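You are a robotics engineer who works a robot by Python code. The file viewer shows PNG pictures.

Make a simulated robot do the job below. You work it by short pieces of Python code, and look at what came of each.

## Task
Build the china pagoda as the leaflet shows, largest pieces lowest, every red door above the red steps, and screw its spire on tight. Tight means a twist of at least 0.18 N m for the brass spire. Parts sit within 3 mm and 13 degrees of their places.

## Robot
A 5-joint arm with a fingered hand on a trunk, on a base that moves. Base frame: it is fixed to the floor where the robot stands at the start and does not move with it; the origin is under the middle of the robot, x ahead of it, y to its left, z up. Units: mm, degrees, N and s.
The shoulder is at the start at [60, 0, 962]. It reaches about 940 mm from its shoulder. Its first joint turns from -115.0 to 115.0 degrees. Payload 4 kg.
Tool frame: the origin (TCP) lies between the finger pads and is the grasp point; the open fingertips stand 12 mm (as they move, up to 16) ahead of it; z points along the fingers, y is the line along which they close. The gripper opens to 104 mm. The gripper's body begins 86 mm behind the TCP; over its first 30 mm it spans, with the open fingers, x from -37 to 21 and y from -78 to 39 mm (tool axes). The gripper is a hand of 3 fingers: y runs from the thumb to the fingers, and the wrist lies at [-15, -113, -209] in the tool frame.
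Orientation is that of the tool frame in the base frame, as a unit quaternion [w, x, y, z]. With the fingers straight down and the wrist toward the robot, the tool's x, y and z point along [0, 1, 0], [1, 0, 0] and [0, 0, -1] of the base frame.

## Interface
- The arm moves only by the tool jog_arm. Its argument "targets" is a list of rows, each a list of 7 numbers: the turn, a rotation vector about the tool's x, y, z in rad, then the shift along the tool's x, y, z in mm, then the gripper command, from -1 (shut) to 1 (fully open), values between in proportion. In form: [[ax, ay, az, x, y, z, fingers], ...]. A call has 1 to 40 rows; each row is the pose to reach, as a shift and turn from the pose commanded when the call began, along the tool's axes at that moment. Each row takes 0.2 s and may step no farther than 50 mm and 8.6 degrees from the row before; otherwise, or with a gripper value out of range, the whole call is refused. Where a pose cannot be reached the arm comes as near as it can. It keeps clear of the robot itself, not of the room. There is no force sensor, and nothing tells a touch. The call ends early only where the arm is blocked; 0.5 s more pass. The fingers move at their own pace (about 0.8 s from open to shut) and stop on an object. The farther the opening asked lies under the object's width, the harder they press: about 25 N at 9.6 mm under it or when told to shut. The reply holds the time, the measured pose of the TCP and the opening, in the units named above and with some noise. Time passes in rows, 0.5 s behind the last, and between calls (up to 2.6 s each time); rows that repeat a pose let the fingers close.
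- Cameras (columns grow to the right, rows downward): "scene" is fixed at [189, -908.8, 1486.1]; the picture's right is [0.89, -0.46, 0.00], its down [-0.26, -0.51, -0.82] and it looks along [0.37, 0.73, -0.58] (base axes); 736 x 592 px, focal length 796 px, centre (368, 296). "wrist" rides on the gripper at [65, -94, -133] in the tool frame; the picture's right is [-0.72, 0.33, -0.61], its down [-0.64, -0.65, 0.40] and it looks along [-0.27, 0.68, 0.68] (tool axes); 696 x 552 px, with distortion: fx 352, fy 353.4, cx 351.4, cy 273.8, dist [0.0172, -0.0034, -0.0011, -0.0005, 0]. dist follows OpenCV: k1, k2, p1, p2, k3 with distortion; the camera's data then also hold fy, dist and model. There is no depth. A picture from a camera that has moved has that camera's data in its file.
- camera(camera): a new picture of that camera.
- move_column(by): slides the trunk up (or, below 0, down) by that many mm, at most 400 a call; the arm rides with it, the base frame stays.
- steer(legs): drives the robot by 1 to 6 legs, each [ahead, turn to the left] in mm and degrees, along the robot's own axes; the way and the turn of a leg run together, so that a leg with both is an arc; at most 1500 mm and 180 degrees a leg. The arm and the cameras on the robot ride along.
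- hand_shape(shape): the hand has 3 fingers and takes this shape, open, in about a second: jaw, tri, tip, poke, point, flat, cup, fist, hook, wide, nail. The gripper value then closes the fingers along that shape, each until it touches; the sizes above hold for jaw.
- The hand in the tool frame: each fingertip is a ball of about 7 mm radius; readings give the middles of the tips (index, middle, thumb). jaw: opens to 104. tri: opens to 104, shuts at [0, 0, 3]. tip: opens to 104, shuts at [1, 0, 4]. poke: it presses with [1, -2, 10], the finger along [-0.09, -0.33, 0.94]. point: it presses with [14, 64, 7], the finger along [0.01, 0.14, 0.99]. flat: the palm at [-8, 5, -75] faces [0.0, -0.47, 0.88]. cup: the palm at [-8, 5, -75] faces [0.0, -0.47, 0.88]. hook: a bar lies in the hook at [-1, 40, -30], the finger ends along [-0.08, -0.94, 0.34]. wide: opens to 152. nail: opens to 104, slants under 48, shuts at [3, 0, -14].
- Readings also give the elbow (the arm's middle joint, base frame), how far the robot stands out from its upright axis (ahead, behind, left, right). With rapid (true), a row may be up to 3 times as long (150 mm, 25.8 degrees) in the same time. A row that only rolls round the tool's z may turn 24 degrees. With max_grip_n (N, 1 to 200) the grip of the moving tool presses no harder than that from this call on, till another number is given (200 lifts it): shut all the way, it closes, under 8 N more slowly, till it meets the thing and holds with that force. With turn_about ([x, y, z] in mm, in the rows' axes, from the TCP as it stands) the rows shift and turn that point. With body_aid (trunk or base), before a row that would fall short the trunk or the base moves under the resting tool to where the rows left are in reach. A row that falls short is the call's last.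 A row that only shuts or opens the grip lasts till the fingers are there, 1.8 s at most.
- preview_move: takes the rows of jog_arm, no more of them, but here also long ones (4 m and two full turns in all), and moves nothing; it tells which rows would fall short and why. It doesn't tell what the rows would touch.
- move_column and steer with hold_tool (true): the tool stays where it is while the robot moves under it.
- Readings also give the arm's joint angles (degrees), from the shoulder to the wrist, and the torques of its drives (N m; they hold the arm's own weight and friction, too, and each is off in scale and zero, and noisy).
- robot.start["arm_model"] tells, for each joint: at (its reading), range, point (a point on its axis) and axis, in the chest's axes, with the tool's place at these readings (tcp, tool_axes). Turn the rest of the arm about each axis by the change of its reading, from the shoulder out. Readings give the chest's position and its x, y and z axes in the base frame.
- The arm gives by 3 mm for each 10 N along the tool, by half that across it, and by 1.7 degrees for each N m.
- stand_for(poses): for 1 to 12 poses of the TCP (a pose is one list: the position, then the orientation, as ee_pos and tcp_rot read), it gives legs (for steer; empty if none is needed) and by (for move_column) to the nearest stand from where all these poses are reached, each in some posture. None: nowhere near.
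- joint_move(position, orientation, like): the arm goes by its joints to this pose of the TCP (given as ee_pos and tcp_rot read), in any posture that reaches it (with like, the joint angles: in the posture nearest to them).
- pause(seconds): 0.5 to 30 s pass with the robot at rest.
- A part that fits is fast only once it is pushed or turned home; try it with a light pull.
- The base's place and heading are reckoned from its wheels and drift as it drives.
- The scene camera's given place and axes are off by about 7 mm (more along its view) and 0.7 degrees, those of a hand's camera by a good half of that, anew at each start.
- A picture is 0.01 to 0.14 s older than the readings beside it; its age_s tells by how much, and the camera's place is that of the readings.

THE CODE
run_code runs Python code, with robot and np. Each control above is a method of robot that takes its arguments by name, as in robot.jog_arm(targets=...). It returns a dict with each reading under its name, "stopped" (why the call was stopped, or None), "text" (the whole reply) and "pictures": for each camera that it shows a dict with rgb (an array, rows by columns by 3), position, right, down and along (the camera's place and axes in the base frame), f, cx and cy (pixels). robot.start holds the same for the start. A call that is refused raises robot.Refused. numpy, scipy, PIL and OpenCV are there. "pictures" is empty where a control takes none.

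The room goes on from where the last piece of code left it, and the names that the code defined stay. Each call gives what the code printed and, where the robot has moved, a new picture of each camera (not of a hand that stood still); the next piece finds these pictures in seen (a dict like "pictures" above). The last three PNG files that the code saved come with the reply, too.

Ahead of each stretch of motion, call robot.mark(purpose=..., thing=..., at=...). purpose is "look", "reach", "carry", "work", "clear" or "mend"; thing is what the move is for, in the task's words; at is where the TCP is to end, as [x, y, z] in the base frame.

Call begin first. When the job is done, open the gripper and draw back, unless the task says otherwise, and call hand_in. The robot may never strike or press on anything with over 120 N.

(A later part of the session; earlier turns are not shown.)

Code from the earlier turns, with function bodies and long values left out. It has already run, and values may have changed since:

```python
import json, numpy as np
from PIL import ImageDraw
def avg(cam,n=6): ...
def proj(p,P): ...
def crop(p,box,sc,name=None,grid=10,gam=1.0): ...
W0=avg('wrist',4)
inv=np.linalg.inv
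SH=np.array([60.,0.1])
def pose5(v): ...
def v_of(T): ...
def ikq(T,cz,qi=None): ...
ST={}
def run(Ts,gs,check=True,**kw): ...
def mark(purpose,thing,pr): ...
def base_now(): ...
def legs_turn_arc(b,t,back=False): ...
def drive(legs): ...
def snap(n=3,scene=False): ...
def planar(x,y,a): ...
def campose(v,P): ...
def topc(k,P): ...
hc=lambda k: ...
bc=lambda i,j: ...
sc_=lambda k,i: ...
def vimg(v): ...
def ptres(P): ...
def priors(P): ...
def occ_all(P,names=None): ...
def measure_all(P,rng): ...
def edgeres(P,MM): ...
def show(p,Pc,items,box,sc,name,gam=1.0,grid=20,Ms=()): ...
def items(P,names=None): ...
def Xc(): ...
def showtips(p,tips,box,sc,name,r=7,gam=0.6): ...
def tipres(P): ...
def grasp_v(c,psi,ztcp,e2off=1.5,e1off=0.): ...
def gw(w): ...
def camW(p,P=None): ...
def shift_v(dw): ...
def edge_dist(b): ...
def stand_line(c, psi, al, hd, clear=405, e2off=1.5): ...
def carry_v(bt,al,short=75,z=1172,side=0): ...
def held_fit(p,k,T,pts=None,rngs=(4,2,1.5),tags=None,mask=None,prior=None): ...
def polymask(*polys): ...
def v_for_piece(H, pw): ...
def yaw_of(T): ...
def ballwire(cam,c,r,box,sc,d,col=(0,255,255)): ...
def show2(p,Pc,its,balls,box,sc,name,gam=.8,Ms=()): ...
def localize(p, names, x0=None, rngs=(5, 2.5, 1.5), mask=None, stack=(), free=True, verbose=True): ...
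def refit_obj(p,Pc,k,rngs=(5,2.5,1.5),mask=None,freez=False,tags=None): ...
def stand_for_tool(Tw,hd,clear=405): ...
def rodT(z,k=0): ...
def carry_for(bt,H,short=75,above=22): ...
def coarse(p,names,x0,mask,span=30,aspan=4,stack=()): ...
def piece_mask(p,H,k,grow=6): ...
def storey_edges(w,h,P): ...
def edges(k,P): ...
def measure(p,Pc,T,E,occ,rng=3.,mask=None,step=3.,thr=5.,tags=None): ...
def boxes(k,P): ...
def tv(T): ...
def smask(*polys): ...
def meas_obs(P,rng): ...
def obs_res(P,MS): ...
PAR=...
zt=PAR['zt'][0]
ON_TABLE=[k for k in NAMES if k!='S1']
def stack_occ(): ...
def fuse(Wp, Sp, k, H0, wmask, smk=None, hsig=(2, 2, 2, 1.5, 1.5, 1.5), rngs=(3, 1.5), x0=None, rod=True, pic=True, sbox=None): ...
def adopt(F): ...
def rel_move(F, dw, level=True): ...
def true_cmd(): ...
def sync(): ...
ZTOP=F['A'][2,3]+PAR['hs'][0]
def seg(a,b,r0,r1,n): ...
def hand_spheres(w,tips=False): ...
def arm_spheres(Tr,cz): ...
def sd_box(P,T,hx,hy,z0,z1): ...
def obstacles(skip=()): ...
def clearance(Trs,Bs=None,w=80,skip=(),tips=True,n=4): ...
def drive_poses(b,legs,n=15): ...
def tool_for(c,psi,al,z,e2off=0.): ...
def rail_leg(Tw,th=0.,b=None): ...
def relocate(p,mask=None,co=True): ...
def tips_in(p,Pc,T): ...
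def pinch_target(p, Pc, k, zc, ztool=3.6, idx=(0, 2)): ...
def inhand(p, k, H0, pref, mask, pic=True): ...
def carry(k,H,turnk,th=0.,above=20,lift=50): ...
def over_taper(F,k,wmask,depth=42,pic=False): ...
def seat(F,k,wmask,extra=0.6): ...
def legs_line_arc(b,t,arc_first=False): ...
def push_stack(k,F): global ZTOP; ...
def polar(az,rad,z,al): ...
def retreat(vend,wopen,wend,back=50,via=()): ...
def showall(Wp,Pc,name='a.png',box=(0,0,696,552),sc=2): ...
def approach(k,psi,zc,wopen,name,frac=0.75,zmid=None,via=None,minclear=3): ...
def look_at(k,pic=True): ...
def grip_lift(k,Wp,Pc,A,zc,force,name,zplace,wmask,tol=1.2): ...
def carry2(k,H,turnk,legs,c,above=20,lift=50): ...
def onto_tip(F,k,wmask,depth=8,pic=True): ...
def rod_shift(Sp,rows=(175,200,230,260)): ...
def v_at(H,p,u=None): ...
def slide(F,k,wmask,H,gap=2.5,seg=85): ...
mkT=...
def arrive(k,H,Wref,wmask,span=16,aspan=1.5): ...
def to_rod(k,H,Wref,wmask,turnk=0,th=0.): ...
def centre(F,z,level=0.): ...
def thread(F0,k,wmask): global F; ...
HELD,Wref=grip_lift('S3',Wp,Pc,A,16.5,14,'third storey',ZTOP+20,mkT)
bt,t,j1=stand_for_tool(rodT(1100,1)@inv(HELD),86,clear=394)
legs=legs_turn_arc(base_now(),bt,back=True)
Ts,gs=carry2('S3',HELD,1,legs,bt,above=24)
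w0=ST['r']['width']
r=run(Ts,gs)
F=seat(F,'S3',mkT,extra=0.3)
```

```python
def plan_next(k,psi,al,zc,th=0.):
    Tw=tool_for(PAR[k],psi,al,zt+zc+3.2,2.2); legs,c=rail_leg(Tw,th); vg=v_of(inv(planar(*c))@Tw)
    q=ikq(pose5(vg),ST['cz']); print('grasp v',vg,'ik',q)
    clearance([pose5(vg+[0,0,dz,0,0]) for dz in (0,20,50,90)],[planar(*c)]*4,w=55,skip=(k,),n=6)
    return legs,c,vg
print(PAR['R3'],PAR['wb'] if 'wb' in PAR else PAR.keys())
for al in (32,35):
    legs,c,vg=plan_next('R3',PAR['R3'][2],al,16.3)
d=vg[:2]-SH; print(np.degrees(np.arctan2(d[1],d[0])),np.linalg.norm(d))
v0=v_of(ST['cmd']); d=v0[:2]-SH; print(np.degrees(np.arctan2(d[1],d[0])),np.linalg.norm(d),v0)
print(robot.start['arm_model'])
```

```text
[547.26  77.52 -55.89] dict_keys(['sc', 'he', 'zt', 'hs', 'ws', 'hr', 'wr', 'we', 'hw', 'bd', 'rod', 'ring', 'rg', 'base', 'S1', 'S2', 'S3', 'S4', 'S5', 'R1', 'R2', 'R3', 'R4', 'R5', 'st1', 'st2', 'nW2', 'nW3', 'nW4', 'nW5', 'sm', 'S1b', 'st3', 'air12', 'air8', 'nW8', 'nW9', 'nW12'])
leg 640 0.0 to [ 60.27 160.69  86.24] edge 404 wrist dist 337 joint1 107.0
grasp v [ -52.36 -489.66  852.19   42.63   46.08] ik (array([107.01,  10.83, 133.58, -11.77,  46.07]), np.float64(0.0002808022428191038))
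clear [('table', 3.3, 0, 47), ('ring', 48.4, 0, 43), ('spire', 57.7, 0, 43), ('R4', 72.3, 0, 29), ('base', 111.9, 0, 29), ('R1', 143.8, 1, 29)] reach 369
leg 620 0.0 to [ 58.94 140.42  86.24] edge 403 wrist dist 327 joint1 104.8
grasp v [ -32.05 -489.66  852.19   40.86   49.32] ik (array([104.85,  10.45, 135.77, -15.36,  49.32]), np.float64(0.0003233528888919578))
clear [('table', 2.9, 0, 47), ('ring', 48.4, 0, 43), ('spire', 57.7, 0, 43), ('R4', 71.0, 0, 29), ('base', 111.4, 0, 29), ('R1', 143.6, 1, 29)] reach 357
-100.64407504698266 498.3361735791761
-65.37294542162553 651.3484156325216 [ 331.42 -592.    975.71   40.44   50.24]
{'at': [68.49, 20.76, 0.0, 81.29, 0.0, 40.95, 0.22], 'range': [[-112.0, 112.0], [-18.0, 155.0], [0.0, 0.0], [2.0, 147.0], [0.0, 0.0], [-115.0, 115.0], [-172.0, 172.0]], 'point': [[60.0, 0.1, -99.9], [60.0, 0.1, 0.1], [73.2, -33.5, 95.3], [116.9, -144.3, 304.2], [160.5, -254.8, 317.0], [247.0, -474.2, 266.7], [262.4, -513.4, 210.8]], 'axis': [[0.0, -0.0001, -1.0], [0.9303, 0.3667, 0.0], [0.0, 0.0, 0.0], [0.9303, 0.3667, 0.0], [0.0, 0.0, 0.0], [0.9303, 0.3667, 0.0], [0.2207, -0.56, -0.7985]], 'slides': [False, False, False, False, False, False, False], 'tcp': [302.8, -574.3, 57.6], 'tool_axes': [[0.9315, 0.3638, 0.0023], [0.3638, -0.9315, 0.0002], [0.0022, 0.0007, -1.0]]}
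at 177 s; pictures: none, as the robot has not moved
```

```python
legs,c,vg=plan_next('R3',PAR['R3'][2],34,16.3)
d=vg[:2]-SH; az=np.degrees(np.arctan2(d[1],d[0]))
vend=polar(az,462,975,34)
Ts,gs=retreat(vend,54,53,via=[polar(-73,510,1005,34)])
cl=clearance(Ts[3:],w=54); Bs=drive_poses(base_now(),legs,40); cl2=clearance([Ts[-1]]*len(Bs),Bs,w=54)
clearance(Ts[:3],w=54,skip=('S3',))
print(len(Ts),cl,cl2,[ikq(T,ST['cz'])[0].round(0).tolist() for T in Ts[-1:]])
if cl>8 and cl2>15:
    mark('clear','third storey',vend[:3]); r=run(Ts,gs)
    robot.mark(purpose='reach',thing='third roof',at=[547,78,852]); drive(legs); sync(); Wp=snap(); Pc=relocate(Wp); print(base_now())
    show(Wp,Pc,items(PAR,ON_TABLE),(0,0,696,552),1.8,'a.png',gam=.8)
```

```text
leg 626 0.0 to [ 59.37 146.92  86.24] edge 404 wrist dist 330 joint1 105.5
grasp v [ -38.56 -489.66  852.19   41.46   48.26] ik (array([105.55,  10.55, 135.07, -14.14,  48.25]), np.float64(0.0003153522383535811))
clear [('table', 3.0, 0, 47), ('ring', 48.4, 0, 43), ('spire', 57.7, 0, 43), ('R4', 71.4, 0, 29), ('base', 111.6, 0, 29), ('R1', 143.6, 1, 29)] reach 361
clear [('S3', 30.1, 0, 39), ('rod', 36.7, 0, 43), ('R2', 50.3, 0, 47), ('S2', 68.1, 0, 47)] reach 496
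clear [('R2', 59.8, 22, 43), ('bin', 72.5, 0, 47), ('S3', 77.2, 23, 43), ('S2', 82.4, 23, 43)] reach 342
clear [('R2', 6.6, 0, 47), ('rod', 18.4, 1, 39), ('S2', 23.2, 0, 47), ('R1', 48.6, 0, 47)] reach 512
16 30.1 59.8 [[106.0, -11.0, 134.0, 8.0, 48.0]]
t 181.7 stop None tcpW [ 465.76 -538.35  974.8 ] err [ 0.34  2.21 -0.2 ] [0.11 0.03 0.02] w 53.8 q [105.8 -10.6 133.9   8.3  48.4] cz 961.7
aim [ 59.28 147.03  86.24] odo [ 59.79 151.36  86.83] stop None
t 185.1 stop None tcpW [508.61  96.05 974.1 ] err [ 0.78  1.62 -0.9 ] [ 0.1  -0.15  0.12] w 53.8 q [105.9 -10.6 133.8   8.3  48.2] cz 961.8
sync [ 0.7   1.11 -1.35] 0.39
coarse [-3.69 -4.86 -0.03] [-8.8 -8.8 -8.8 -8.8 -8.8]
loc [ 56.01 146.28  86.82] noise [-0.08  0.    0.13  0.03  0.07  0.02] n 316 med 0.24
[ 56.01 146.28  86.82]
at 185 s; pictures: scene, wrist, a.png
```

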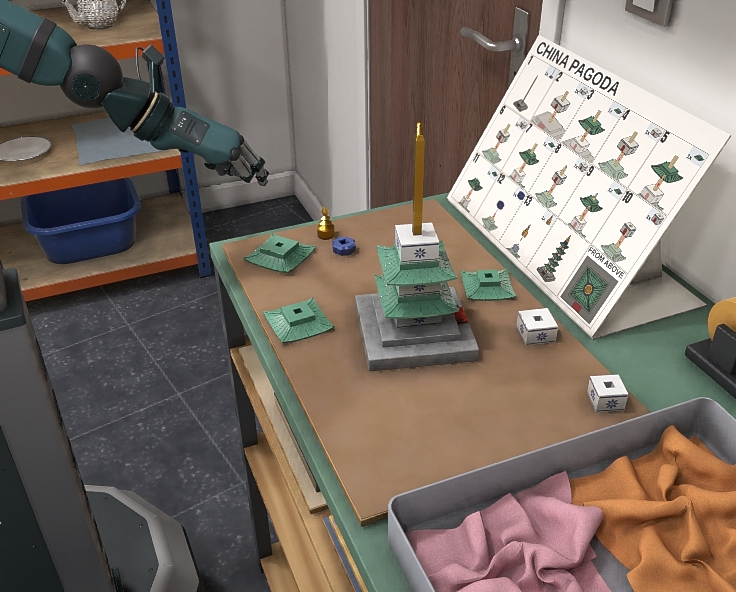

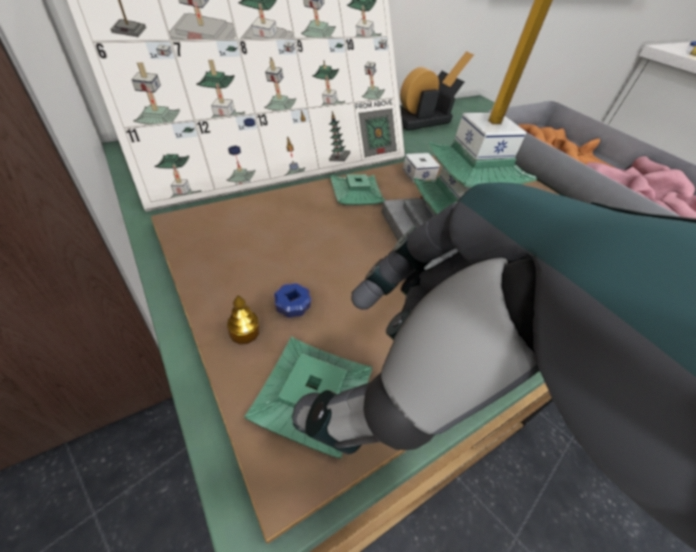

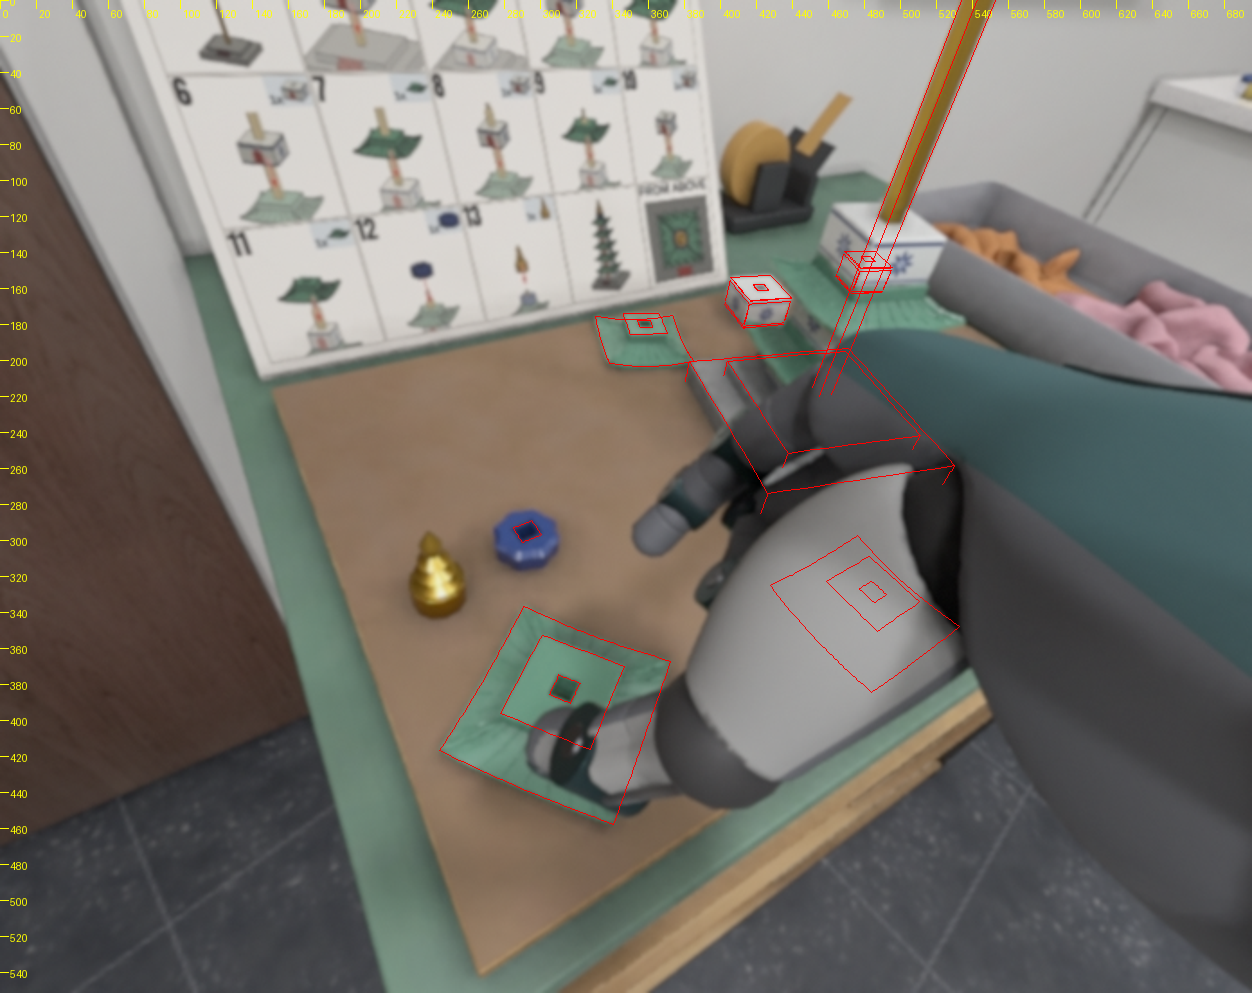

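```python
VIEWS=[(avg('wrist',4),Pc)]
print(PAR['wr'],PAR['we'])
Wp,Pc,A=approach('R3',PAR['R3'][2],16.3,53,'third roof',frac=0.8,zmid=zt+85)
VIEWS.append((avg('wrist',4),Pc))
```

```text
[53.73 48.31 41.71 35.49 29.93] [91.97 86.23 80.01 74.16 67.66]
alpha 34.294286953780734 [105.93  11.04 134.53 -14.27  48.57]
clear [('table', 3.0, 7, 47), ('ring', 49.0, 7, 43), ('spire', 57.7, 4, 43), ('R4', 72.0, 7, 29), ('base', 112.5, 7, 29)] reach 346
t 187.0 stop None tcpW [546.38  74.84 852.2 ] err [-0.85 -0.94  0.01] [-0.1   0.22  0.25] w 53.8 q [106.   11.1 134.4 -14.3  48.8] cz 961.8
loc [ 56.35 146.77  86.77] noise [-0.02  0.    0.04 -0.03 -0.01 -0.02] n 443 med 0.284
R3 [547.12  77.57 -55.88   0.3 ] n 358 med 0.27
tips on part [ 36.06  -0.36  16.57 -32.84  -0.39  16.76]
at 187 s; pictures: scene, wrist, a.png
```

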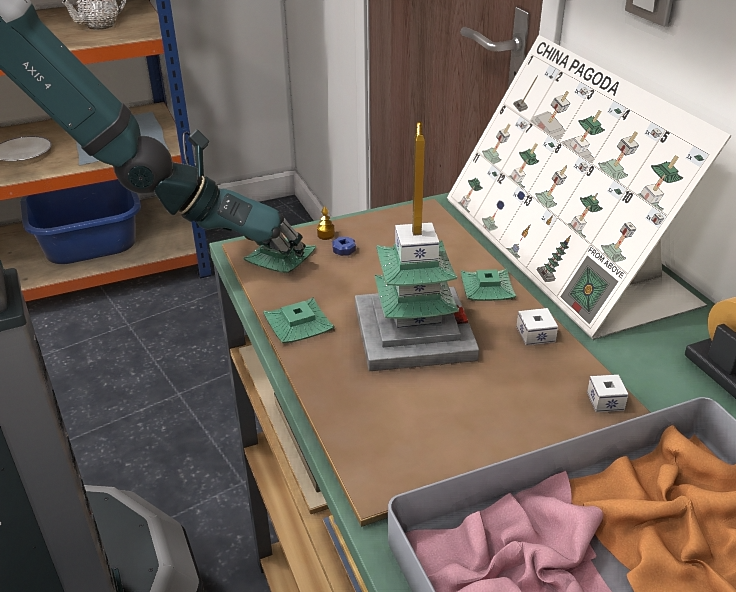

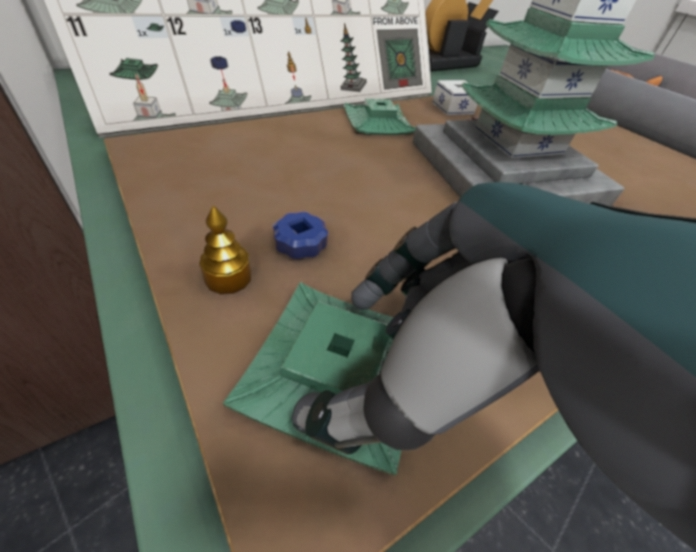

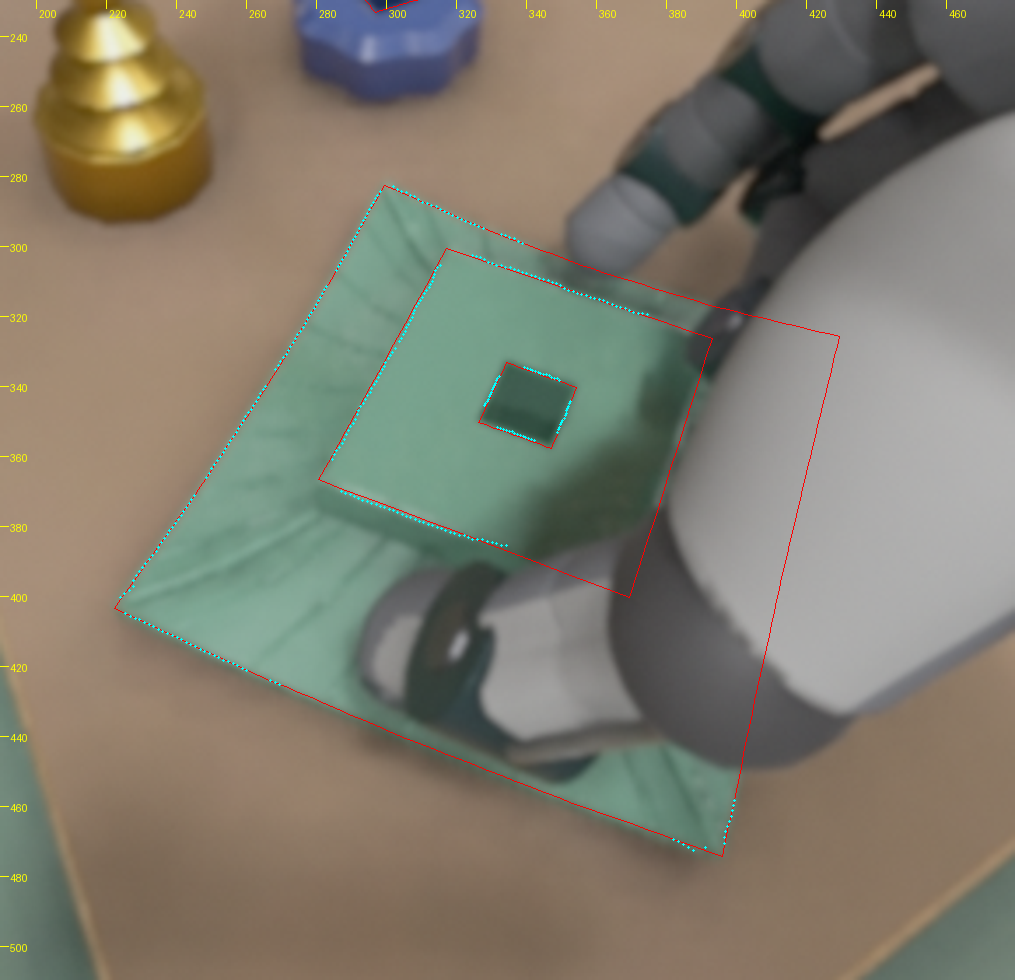

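```python
HELD,Wref=grip_lift('R3',Wp,Pc,A,16.3,12,'third roof',ZTOP+19,mkT)
```

```text
corr [-0.78  0.87 -0.13]
t 188.9 stop None tcpW [546.61  75.45 852.4 ] err [-0.85 -0.94  0.21] [-0.1   0.22  0.25] w 37.0 q [106.   11.1 134.3 -14.2  48.8] cz 961.8
loc [ 56.16 147.46  86.73] noise [ 0.01 -0.   -0.01 -0.05 -0.05 -0.03] n 423 med 0.342
R3 [547.45  77.38 -55.16   0.39] n 339 med 0.256
tips on part [ 26.13   0.46  16.26 -25.78   0.55  17.33]
t 190.3 stop None tcpW [546.34  76.64 867.7 ] err [-0.05 -0.86  0.51] [-0.1   0.22  0.25] w 34.8 q [106.    8.8 134.  -11.6  48.8] cz 961.8
in hand: shift [-0.77 -0.43 -0.15] turn [-0.34  0.48 -0.67]
at 190 s; pictures: scene, wrist, a.png
```

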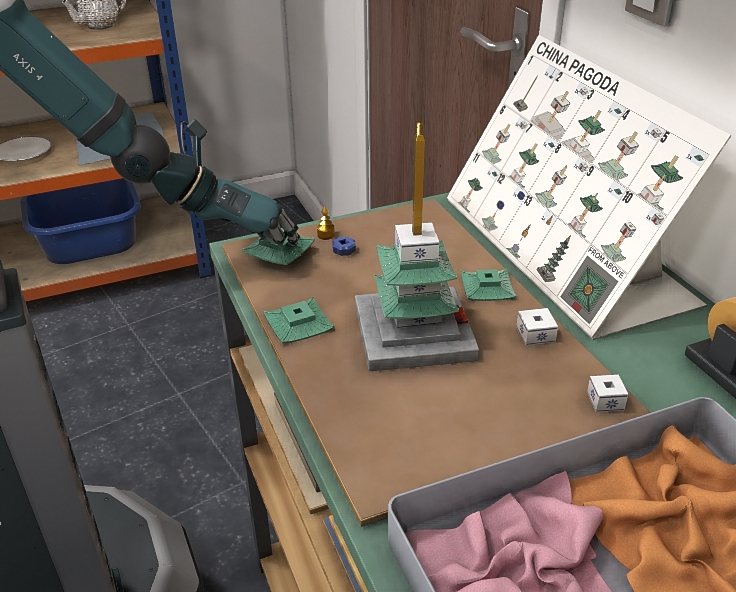

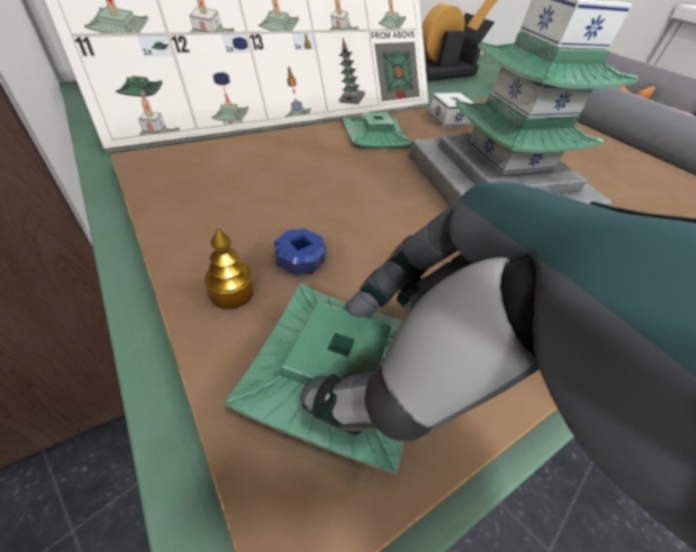

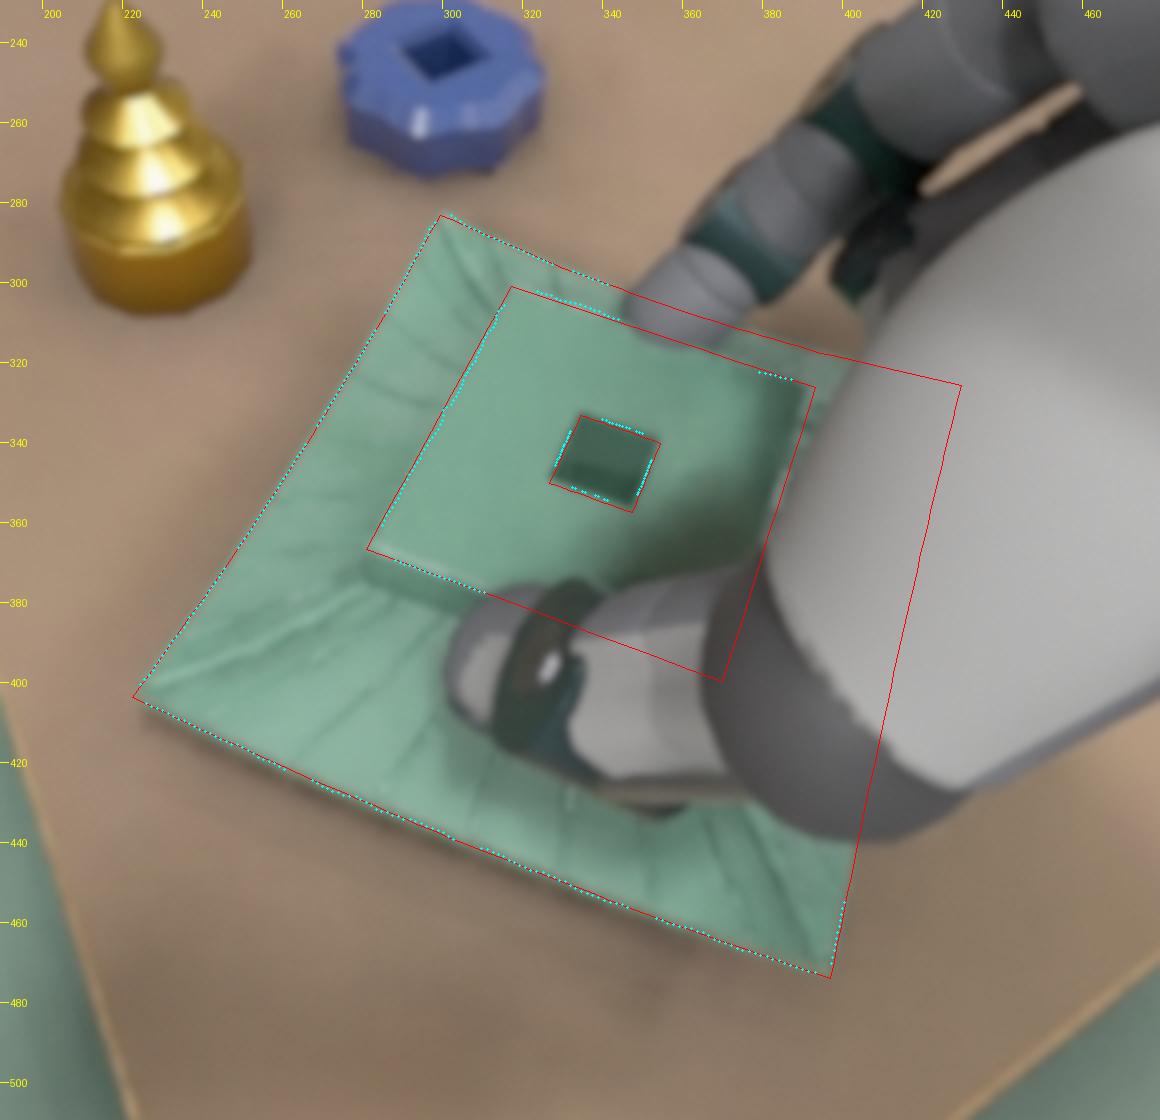

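```python
F=to_rod('R3',HELD,Wref,mkT,0)
```

```text
leg -616 0.0 to [  21.06 -467.12   86.73] edge 389 wrist dist 474 joint1 69.9
clear [('spire', 78.2, 0, 43), ('table', 92.2, 0, 47), ('ring', 102.1, 0, 47), ('R4', 137.4, 0, 46)] reach 600
clear [('rod', 27.2, 38, 47), ('S3', 166.8, 37, 47), ('R2', 193.3, 37, 47), ('S2', 214.1, 37, 47)] reach 600
part to rod 275.7995433252325 edge 389.4311830071064
t 193.9 stop None tcpW [ 668.43  428.51 1167.2 ] err [-0.48 -1.97 -0.52] [0.   0.14 0.18] w 34.7 q [70.  14.7 73.4 42.5 48.8] cz 961.8
aim [  20.96 -467.11   86.73] odo [  27.75 -455.52   87.07] stop None
t 197.1 stop None tcpW [ 637.68 -171.07 1168.4 ] err [-0.72 -1.22  0.68] [-0.01  0.22  0.18] w 34.7 q [70.  14.6 73.5 42.4 48.9] cz 962.2
sync [-0.68 -0.79 -0.09] 0.4
in hand: shift [-0.46 -0.21  0.82] turn [-1.77  0.43 -0.2 ]
coarse [-3.84  1.61 -0.09] [-2.5 -2.5 -2.5 -2.2 -1.8]
base [  22.61 -453.37   86.94] n 154 275 229 dH [ 0.07  0.08 -0.46 -0.53  0.08 -0.04] | off [ 2.   14.86] z 1147.86 tilt [0.06 0.09] yaw -0.04
at 197 s; pictures: scene, wrist, a.png, b.png
```

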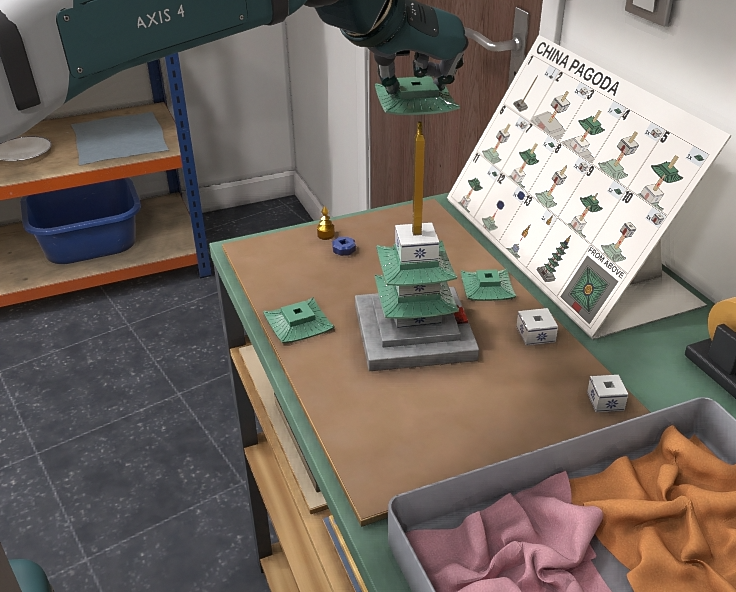

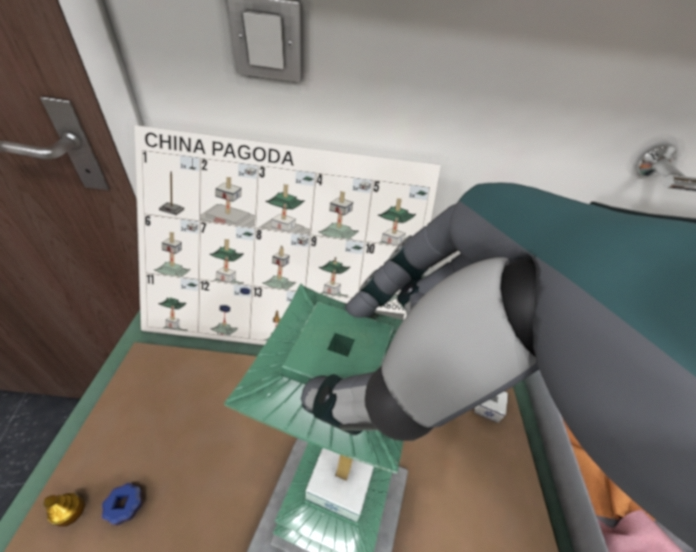

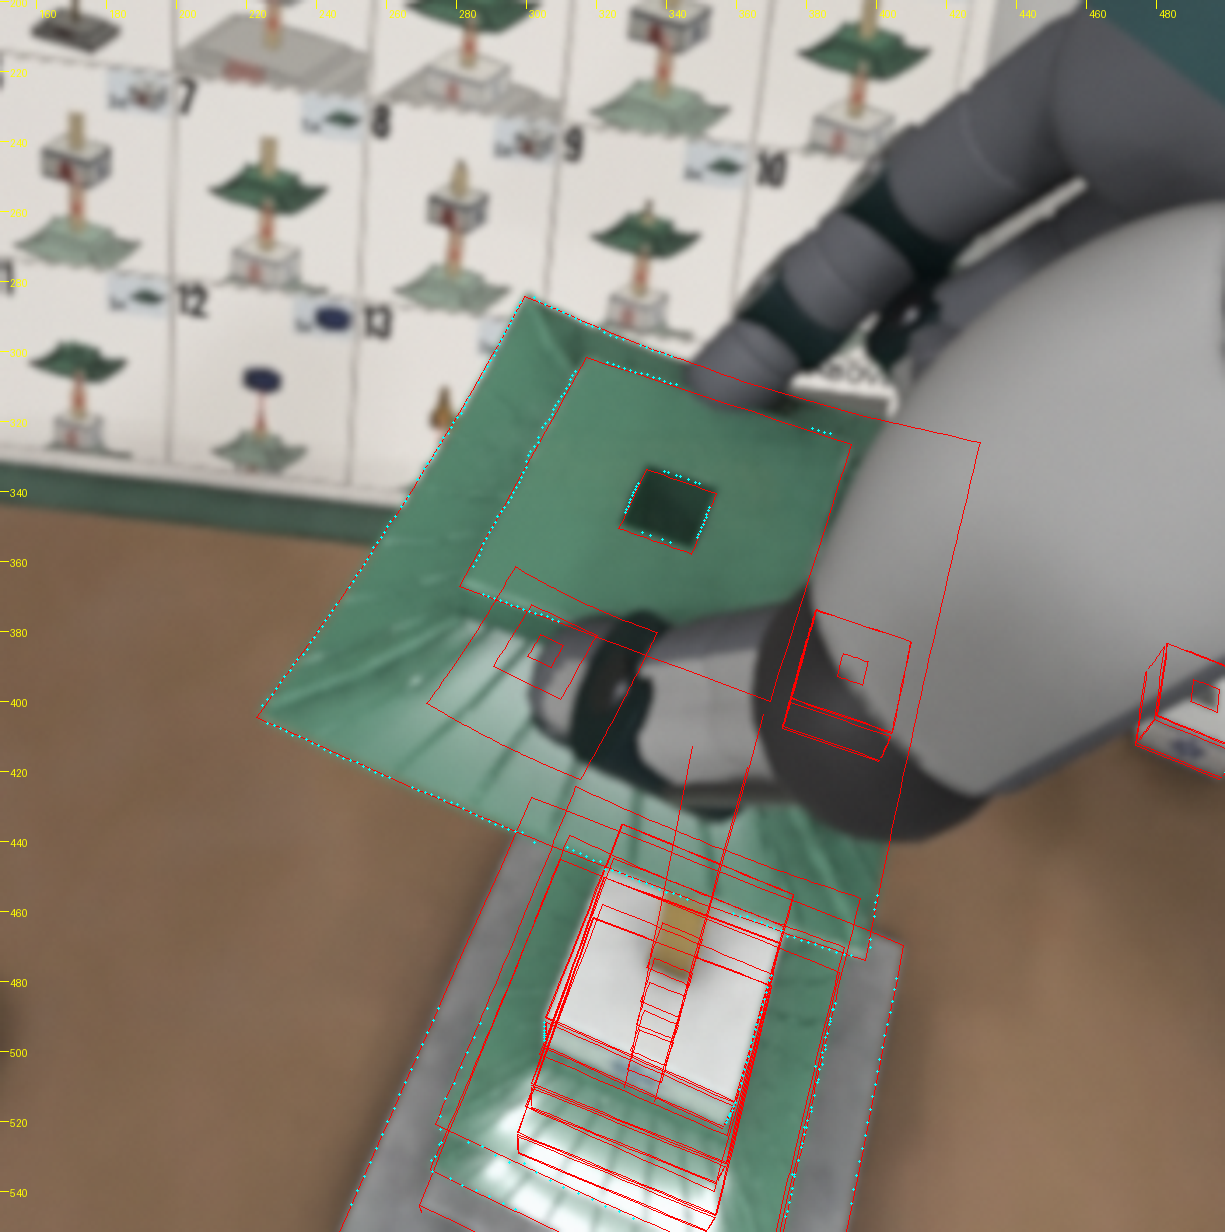

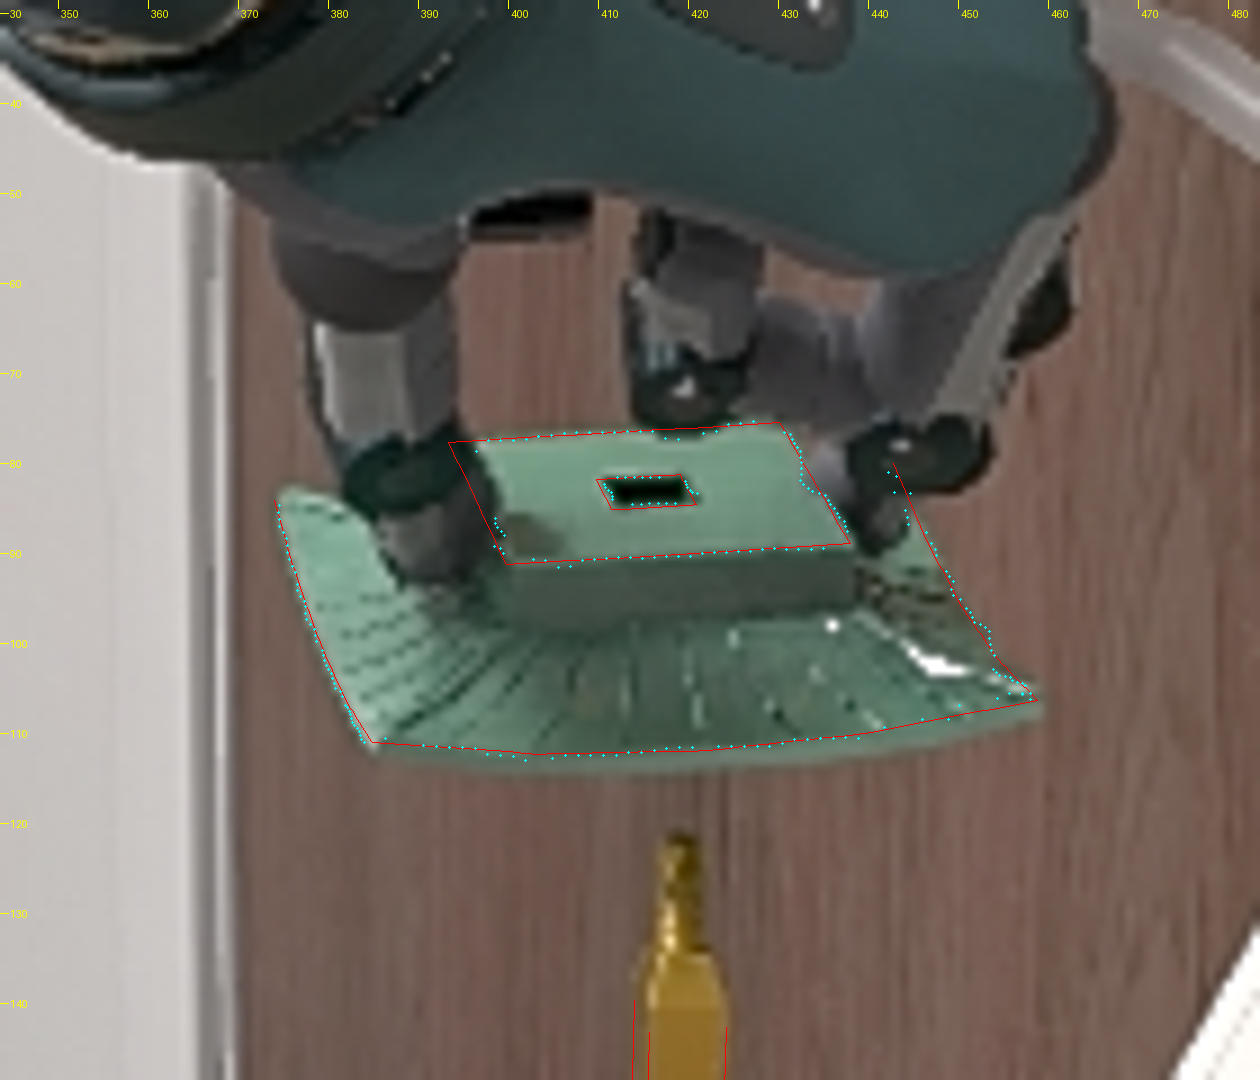

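```python
thread(F,'R3',mkT)
```

```text
t 199.0 stop None tcpW [ 630.23 -184.11 1139.1 ] err [ 0.22  0.92 -0.6 ] [0.01 0.   0.08] w 34.6 q [71.2 13.  80.3 37.3 48.9] cz 961.2
base [  24.55 -452.45   86.95] n 144 263 201 dH [-0.09 -0.68 -0.1  -1.69  0.03  0.09] | off [0.75 1.7 ] z 1119.22 tilt [0.76 1.74] yaw -1.21
t 200.7 stop None tcpW [ 631.66 -186.88 1105.1 ] err [-1.02 -0.02  0.68] [-0.01 -0.06 -0.05] w 35.2 q [71.3 12.8 86.  31.7 48.8] cz 961.2
[0.17, -14.13, 1.37, -9.08, -0.13, -0.92, 0.01] [-0.82, -13.12, 1.35, -8.99, -0.13, -1.06, 0.08]
base [  23.86 -451.92   86.97] n 164 225 193 dH [-0.52 -0.24  0.17 -0.33 -0.05 -0.79] | off [-0.57  0.02] z 1085.49 tilt [0.16 0.54] yaw -2.15
t 201.7 stop None tcpW [ 632.58 -185.45 1057.8 ] err [ 0.56 -0.67  2.35] [-0.03  0.03 -0.22] w 35.2 q [71.2 13.7 92.6 24.2 48.9] cz 961.2
[-2.13, -13.81, 1.52, -8.38, -0.18, -1.06, 0.12]
t 203.1 stop None tcpW [ 630.02 -186.14 1006.8 ] err [-1.09  1.95  0.31] [ 0.03 -0.06 -0.18] w 34.9 q [71.3 15.5 98.5 16.5 48.8] cz 961.2
[-0.43, -14.79, 1.49, -8.7, -0.15, -0.85, 0.08]
base [  23.6  -450.53   86.83] n 239 205 0 dH [-0.3  -0.2   0.77 -0.66 -0.29 -0.64] | off [-1.47  0.03] z 987.47 tilt [0.12 1.06] yaw -2.01
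seat 985.058888857997
at 203 s; pictures: scene, wrist, a.png
```

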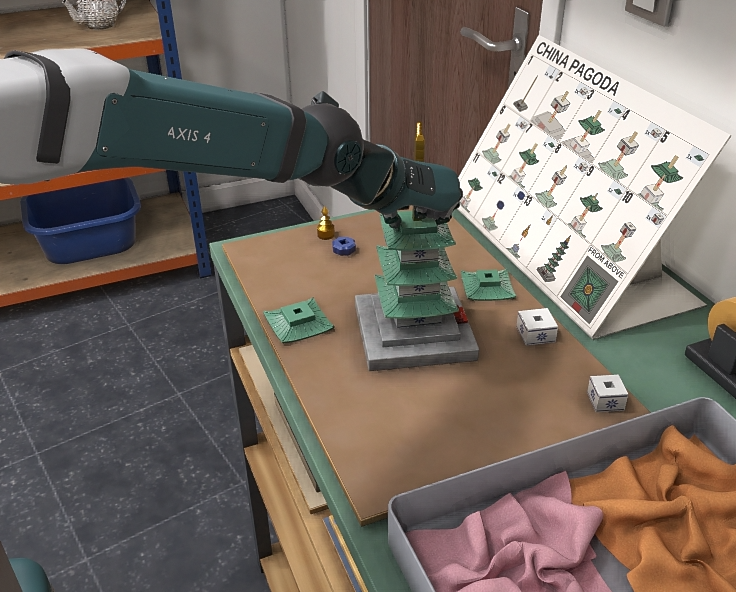

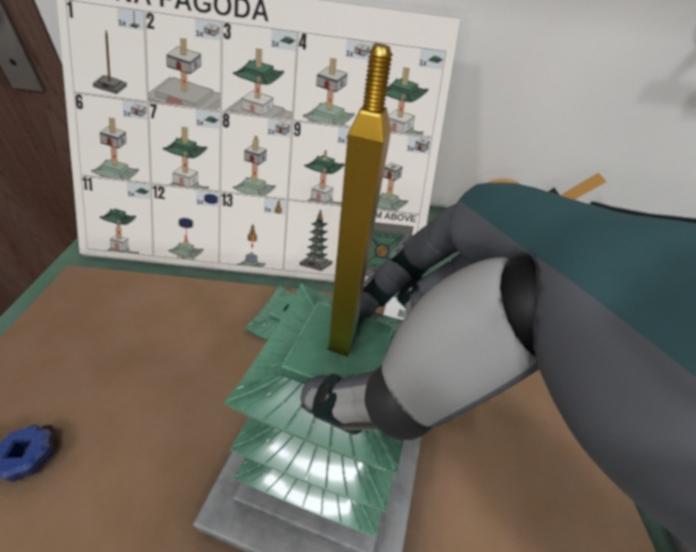

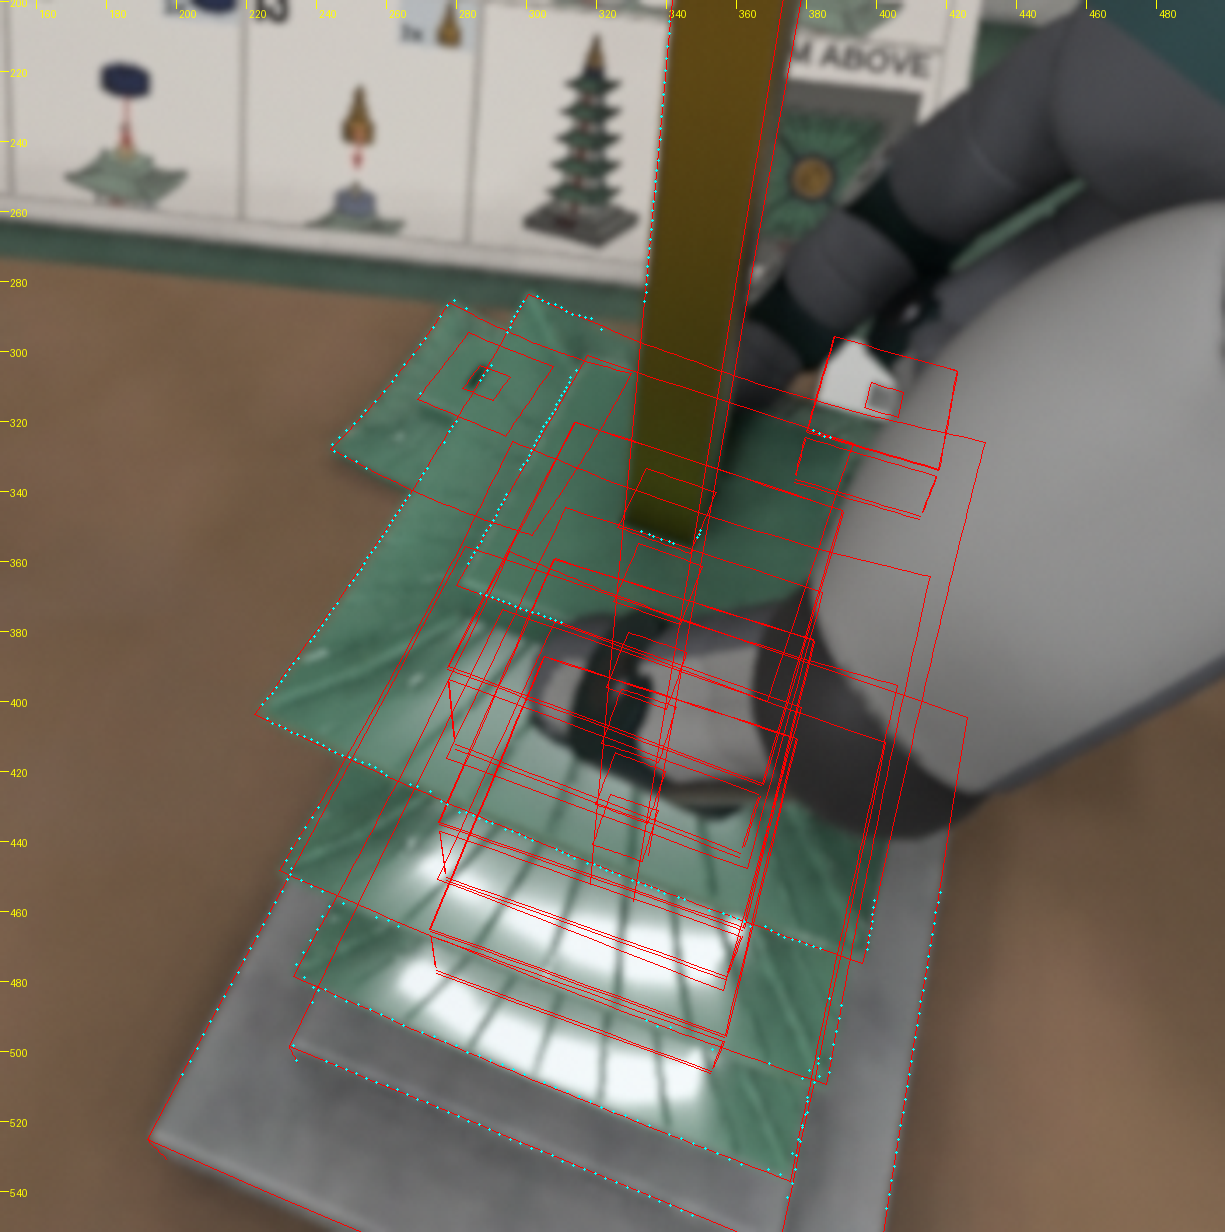

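```python
WTHREAD=(avg('wrist',8),F)
F=seat(F,'R3',mkT,extra=0.3); adopt(F); push_stack('R3',F); print(ZTOP)
print(PAR['S4'],PAR['ws'])
for al in (30,34,38,42,46):
    print(al); legs,c,vg=plan_next('S4',PAR['S4'][2],al,16.5)
v,al=grasp_v(PAR['S4'],PAR['S4'][2],zt+19.7,2.2); print('here',al,v); clearance([pose5(v+[0,0,dz,0,0]) for dz in (0,20,50,90,130)],w=52,skip=('S4',),n=6)
```

```text
t 203.5 stop None tcpW [ 630.99 -185.32 1006.6 ] err [0.09 0.88 2.82] [-0.03  0.03 -0.21] w 34.9 q [71.3 15.6 98.6 16.2 48.8] cz 961.3
[-0.08, -12.72, 1.51, -7.03, -0.14, -0.52, -0.02] [-0.43, -14.79, 1.49, -8.7, -0.15, -0.85, 0.08]
base [  23.   -451.62   86.87] n 233 199 0 dH [-0.03  0.05  0.41  0.03 -0.24 -0.17] | off [-1.21  0.25] z 987.55 tilt [-0.15  1.06] yaw -2.16
1006.6325371010568
[ 768.97 -262.97  -18.3 ] [58.37 52.22 46.24 40.33 34.35]
30
leg -114 0.0 to [  16.75 -565.76   86.87] edge 385 wrist dist 626 joint1 71.6
grasp v [ 341.29 -733.99  852.39   43.76   43.81] ik (array([71.61, 51.53, 63.68, 18.55, 43.81]), np.float64(0.005708137068017752))
clear [('R3', -2.4, 0, 30), ('table', 3.7, 0, 47), ('S3', 20.1, 0, 30), ('leaflet', 31.9, 0, 47), ('R2', 36.5, 0, 30), ('rod', 37.1, 3, 30)] reach 645
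34
leg -160 0.0 to [  14.27 -611.22   86.87] edge 384 wrist dist 634 joint1 68.6
grasp v [ 386.82 -733.99  852.39   41.46   48.26] ik (array([68.59, 53.96, 60.63, 16.89, 48.26]), np.float64(0.006142398624090894))
clear [('R3', 0.4, 0, 30), ('table', 3.2, 0, 47), ('S3', 25.5, 0, 30), ('leaflet', 31.5, 0, 47), ('base', 38.7, 0, 17), ('R2', 39.4, 0, 30)] reach 651
38
leg -202 0.0 to [  11.98 -653.03   86.87] edge 383 wrist dist 644 joint1 65.9
grasp v [ 428.69 -733.99  852.39   39.     52.39] ik (array([65.92, 56.68, 57.08, 15.25, 52.39]), np.float64(0.006404502308371425))
clear [('table', 2.8, 0, 47), ('R3', 6.3, 0, 30), ('leaflet', 31.2, 0, 47), ('S3', 32.1, 0, 30), ('base', 38.3, 0, 17), ('R2', 40.4, 0, 30)] reach 658
42
leg -240 0.0 to [   9.89 -691.28   86.87] edge 381 wrist dist 653 joint1 63.6
grasp v [ 467.   -733.99  852.39   36.41   56.24] ik (array([63.57, 59.68, 53.09, 13.65, 56.24]), np.float64(0.006502067326509918))
clear [('table', 2.4, 0, 47), ('R3', 14.0, 0, 30), ('leaflet', 30.9, 0, 47), ('base', 37.8, 0, 17), ('S3', 39.5, 0, 30), ('R2', 42.4, 0, 30)] reach 665
46
leg -275 0.0 to [   7.99 -726.06   86.87] edge 380 wrist dist 663 joint1 61.5
grasp v [ 501.84 -733.99  852.39   33.7    59.84] ik (array([61.5 , 62.94, 48.65, 12.12, 59.83]), np.float64(0.006448388899888778))
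clear [('table', 2.0, 0, 47), ('R3', 22.6, 0, 30), ('leaflet', 30.7, 0, 47), ('base', 37.3, 0, 17), ('S5', 40.8, 0, 11), ('R2', 45.4, 0, 30)] reach 673
here 21.13479427205142 [ 226.98 -733.99  852.39   48.15   32.71]
clear [('R3', -3.6, 0, 30), ('table', 5.0, 0, 47), ('S3', 14.5, 0, 30), ('rod', 25.7, 3, 30), ('R2', 32.9, 0, 30), ('leaflet', 33.4, 0, 43)] reach 646
at 204 s; pictures: scene, wrist
```

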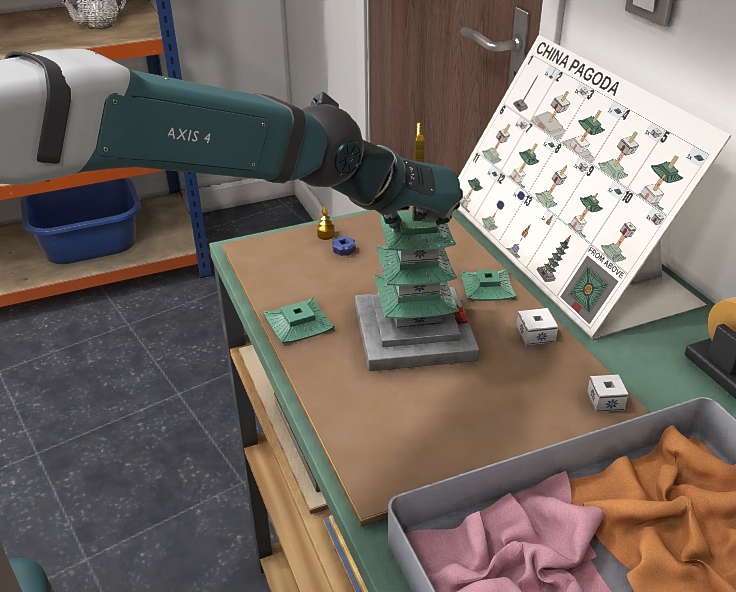

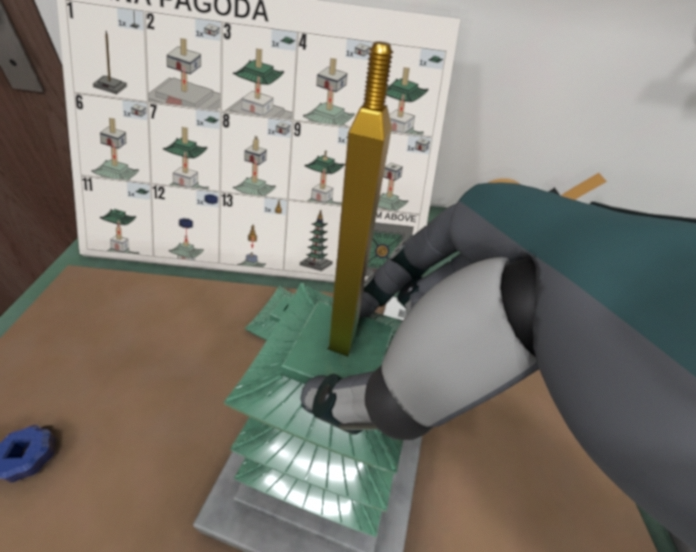

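```python
im=crop(W0,(0,0,696,552),1.8,grid=40,gam=.8); d=ImageDraw.Draw(im)
for y in (-600,-800,-1000,-1200,-1400):
    X=np.array([[x,y,0] for x in np.linspace(-400,400,30)]); d.line([tuple(u) for u in proj(W0,X)*1.8],fill=(255,0,0)); d.text(tuple(proj(W0,np.array([[0,y,0.]]))[0]*1.8),str(y),fill=(255,255,0))
for x in (-330,0,330):
    X=np.array([[x,y,0] for y in np.linspace(-1500,-500,30)]); d.line([tuple(u) for u in proj(W0,X)*1.8],fill=(0,255,0))
im.save('a.png')
```

```text
at 204 s; pictures: a.png
```

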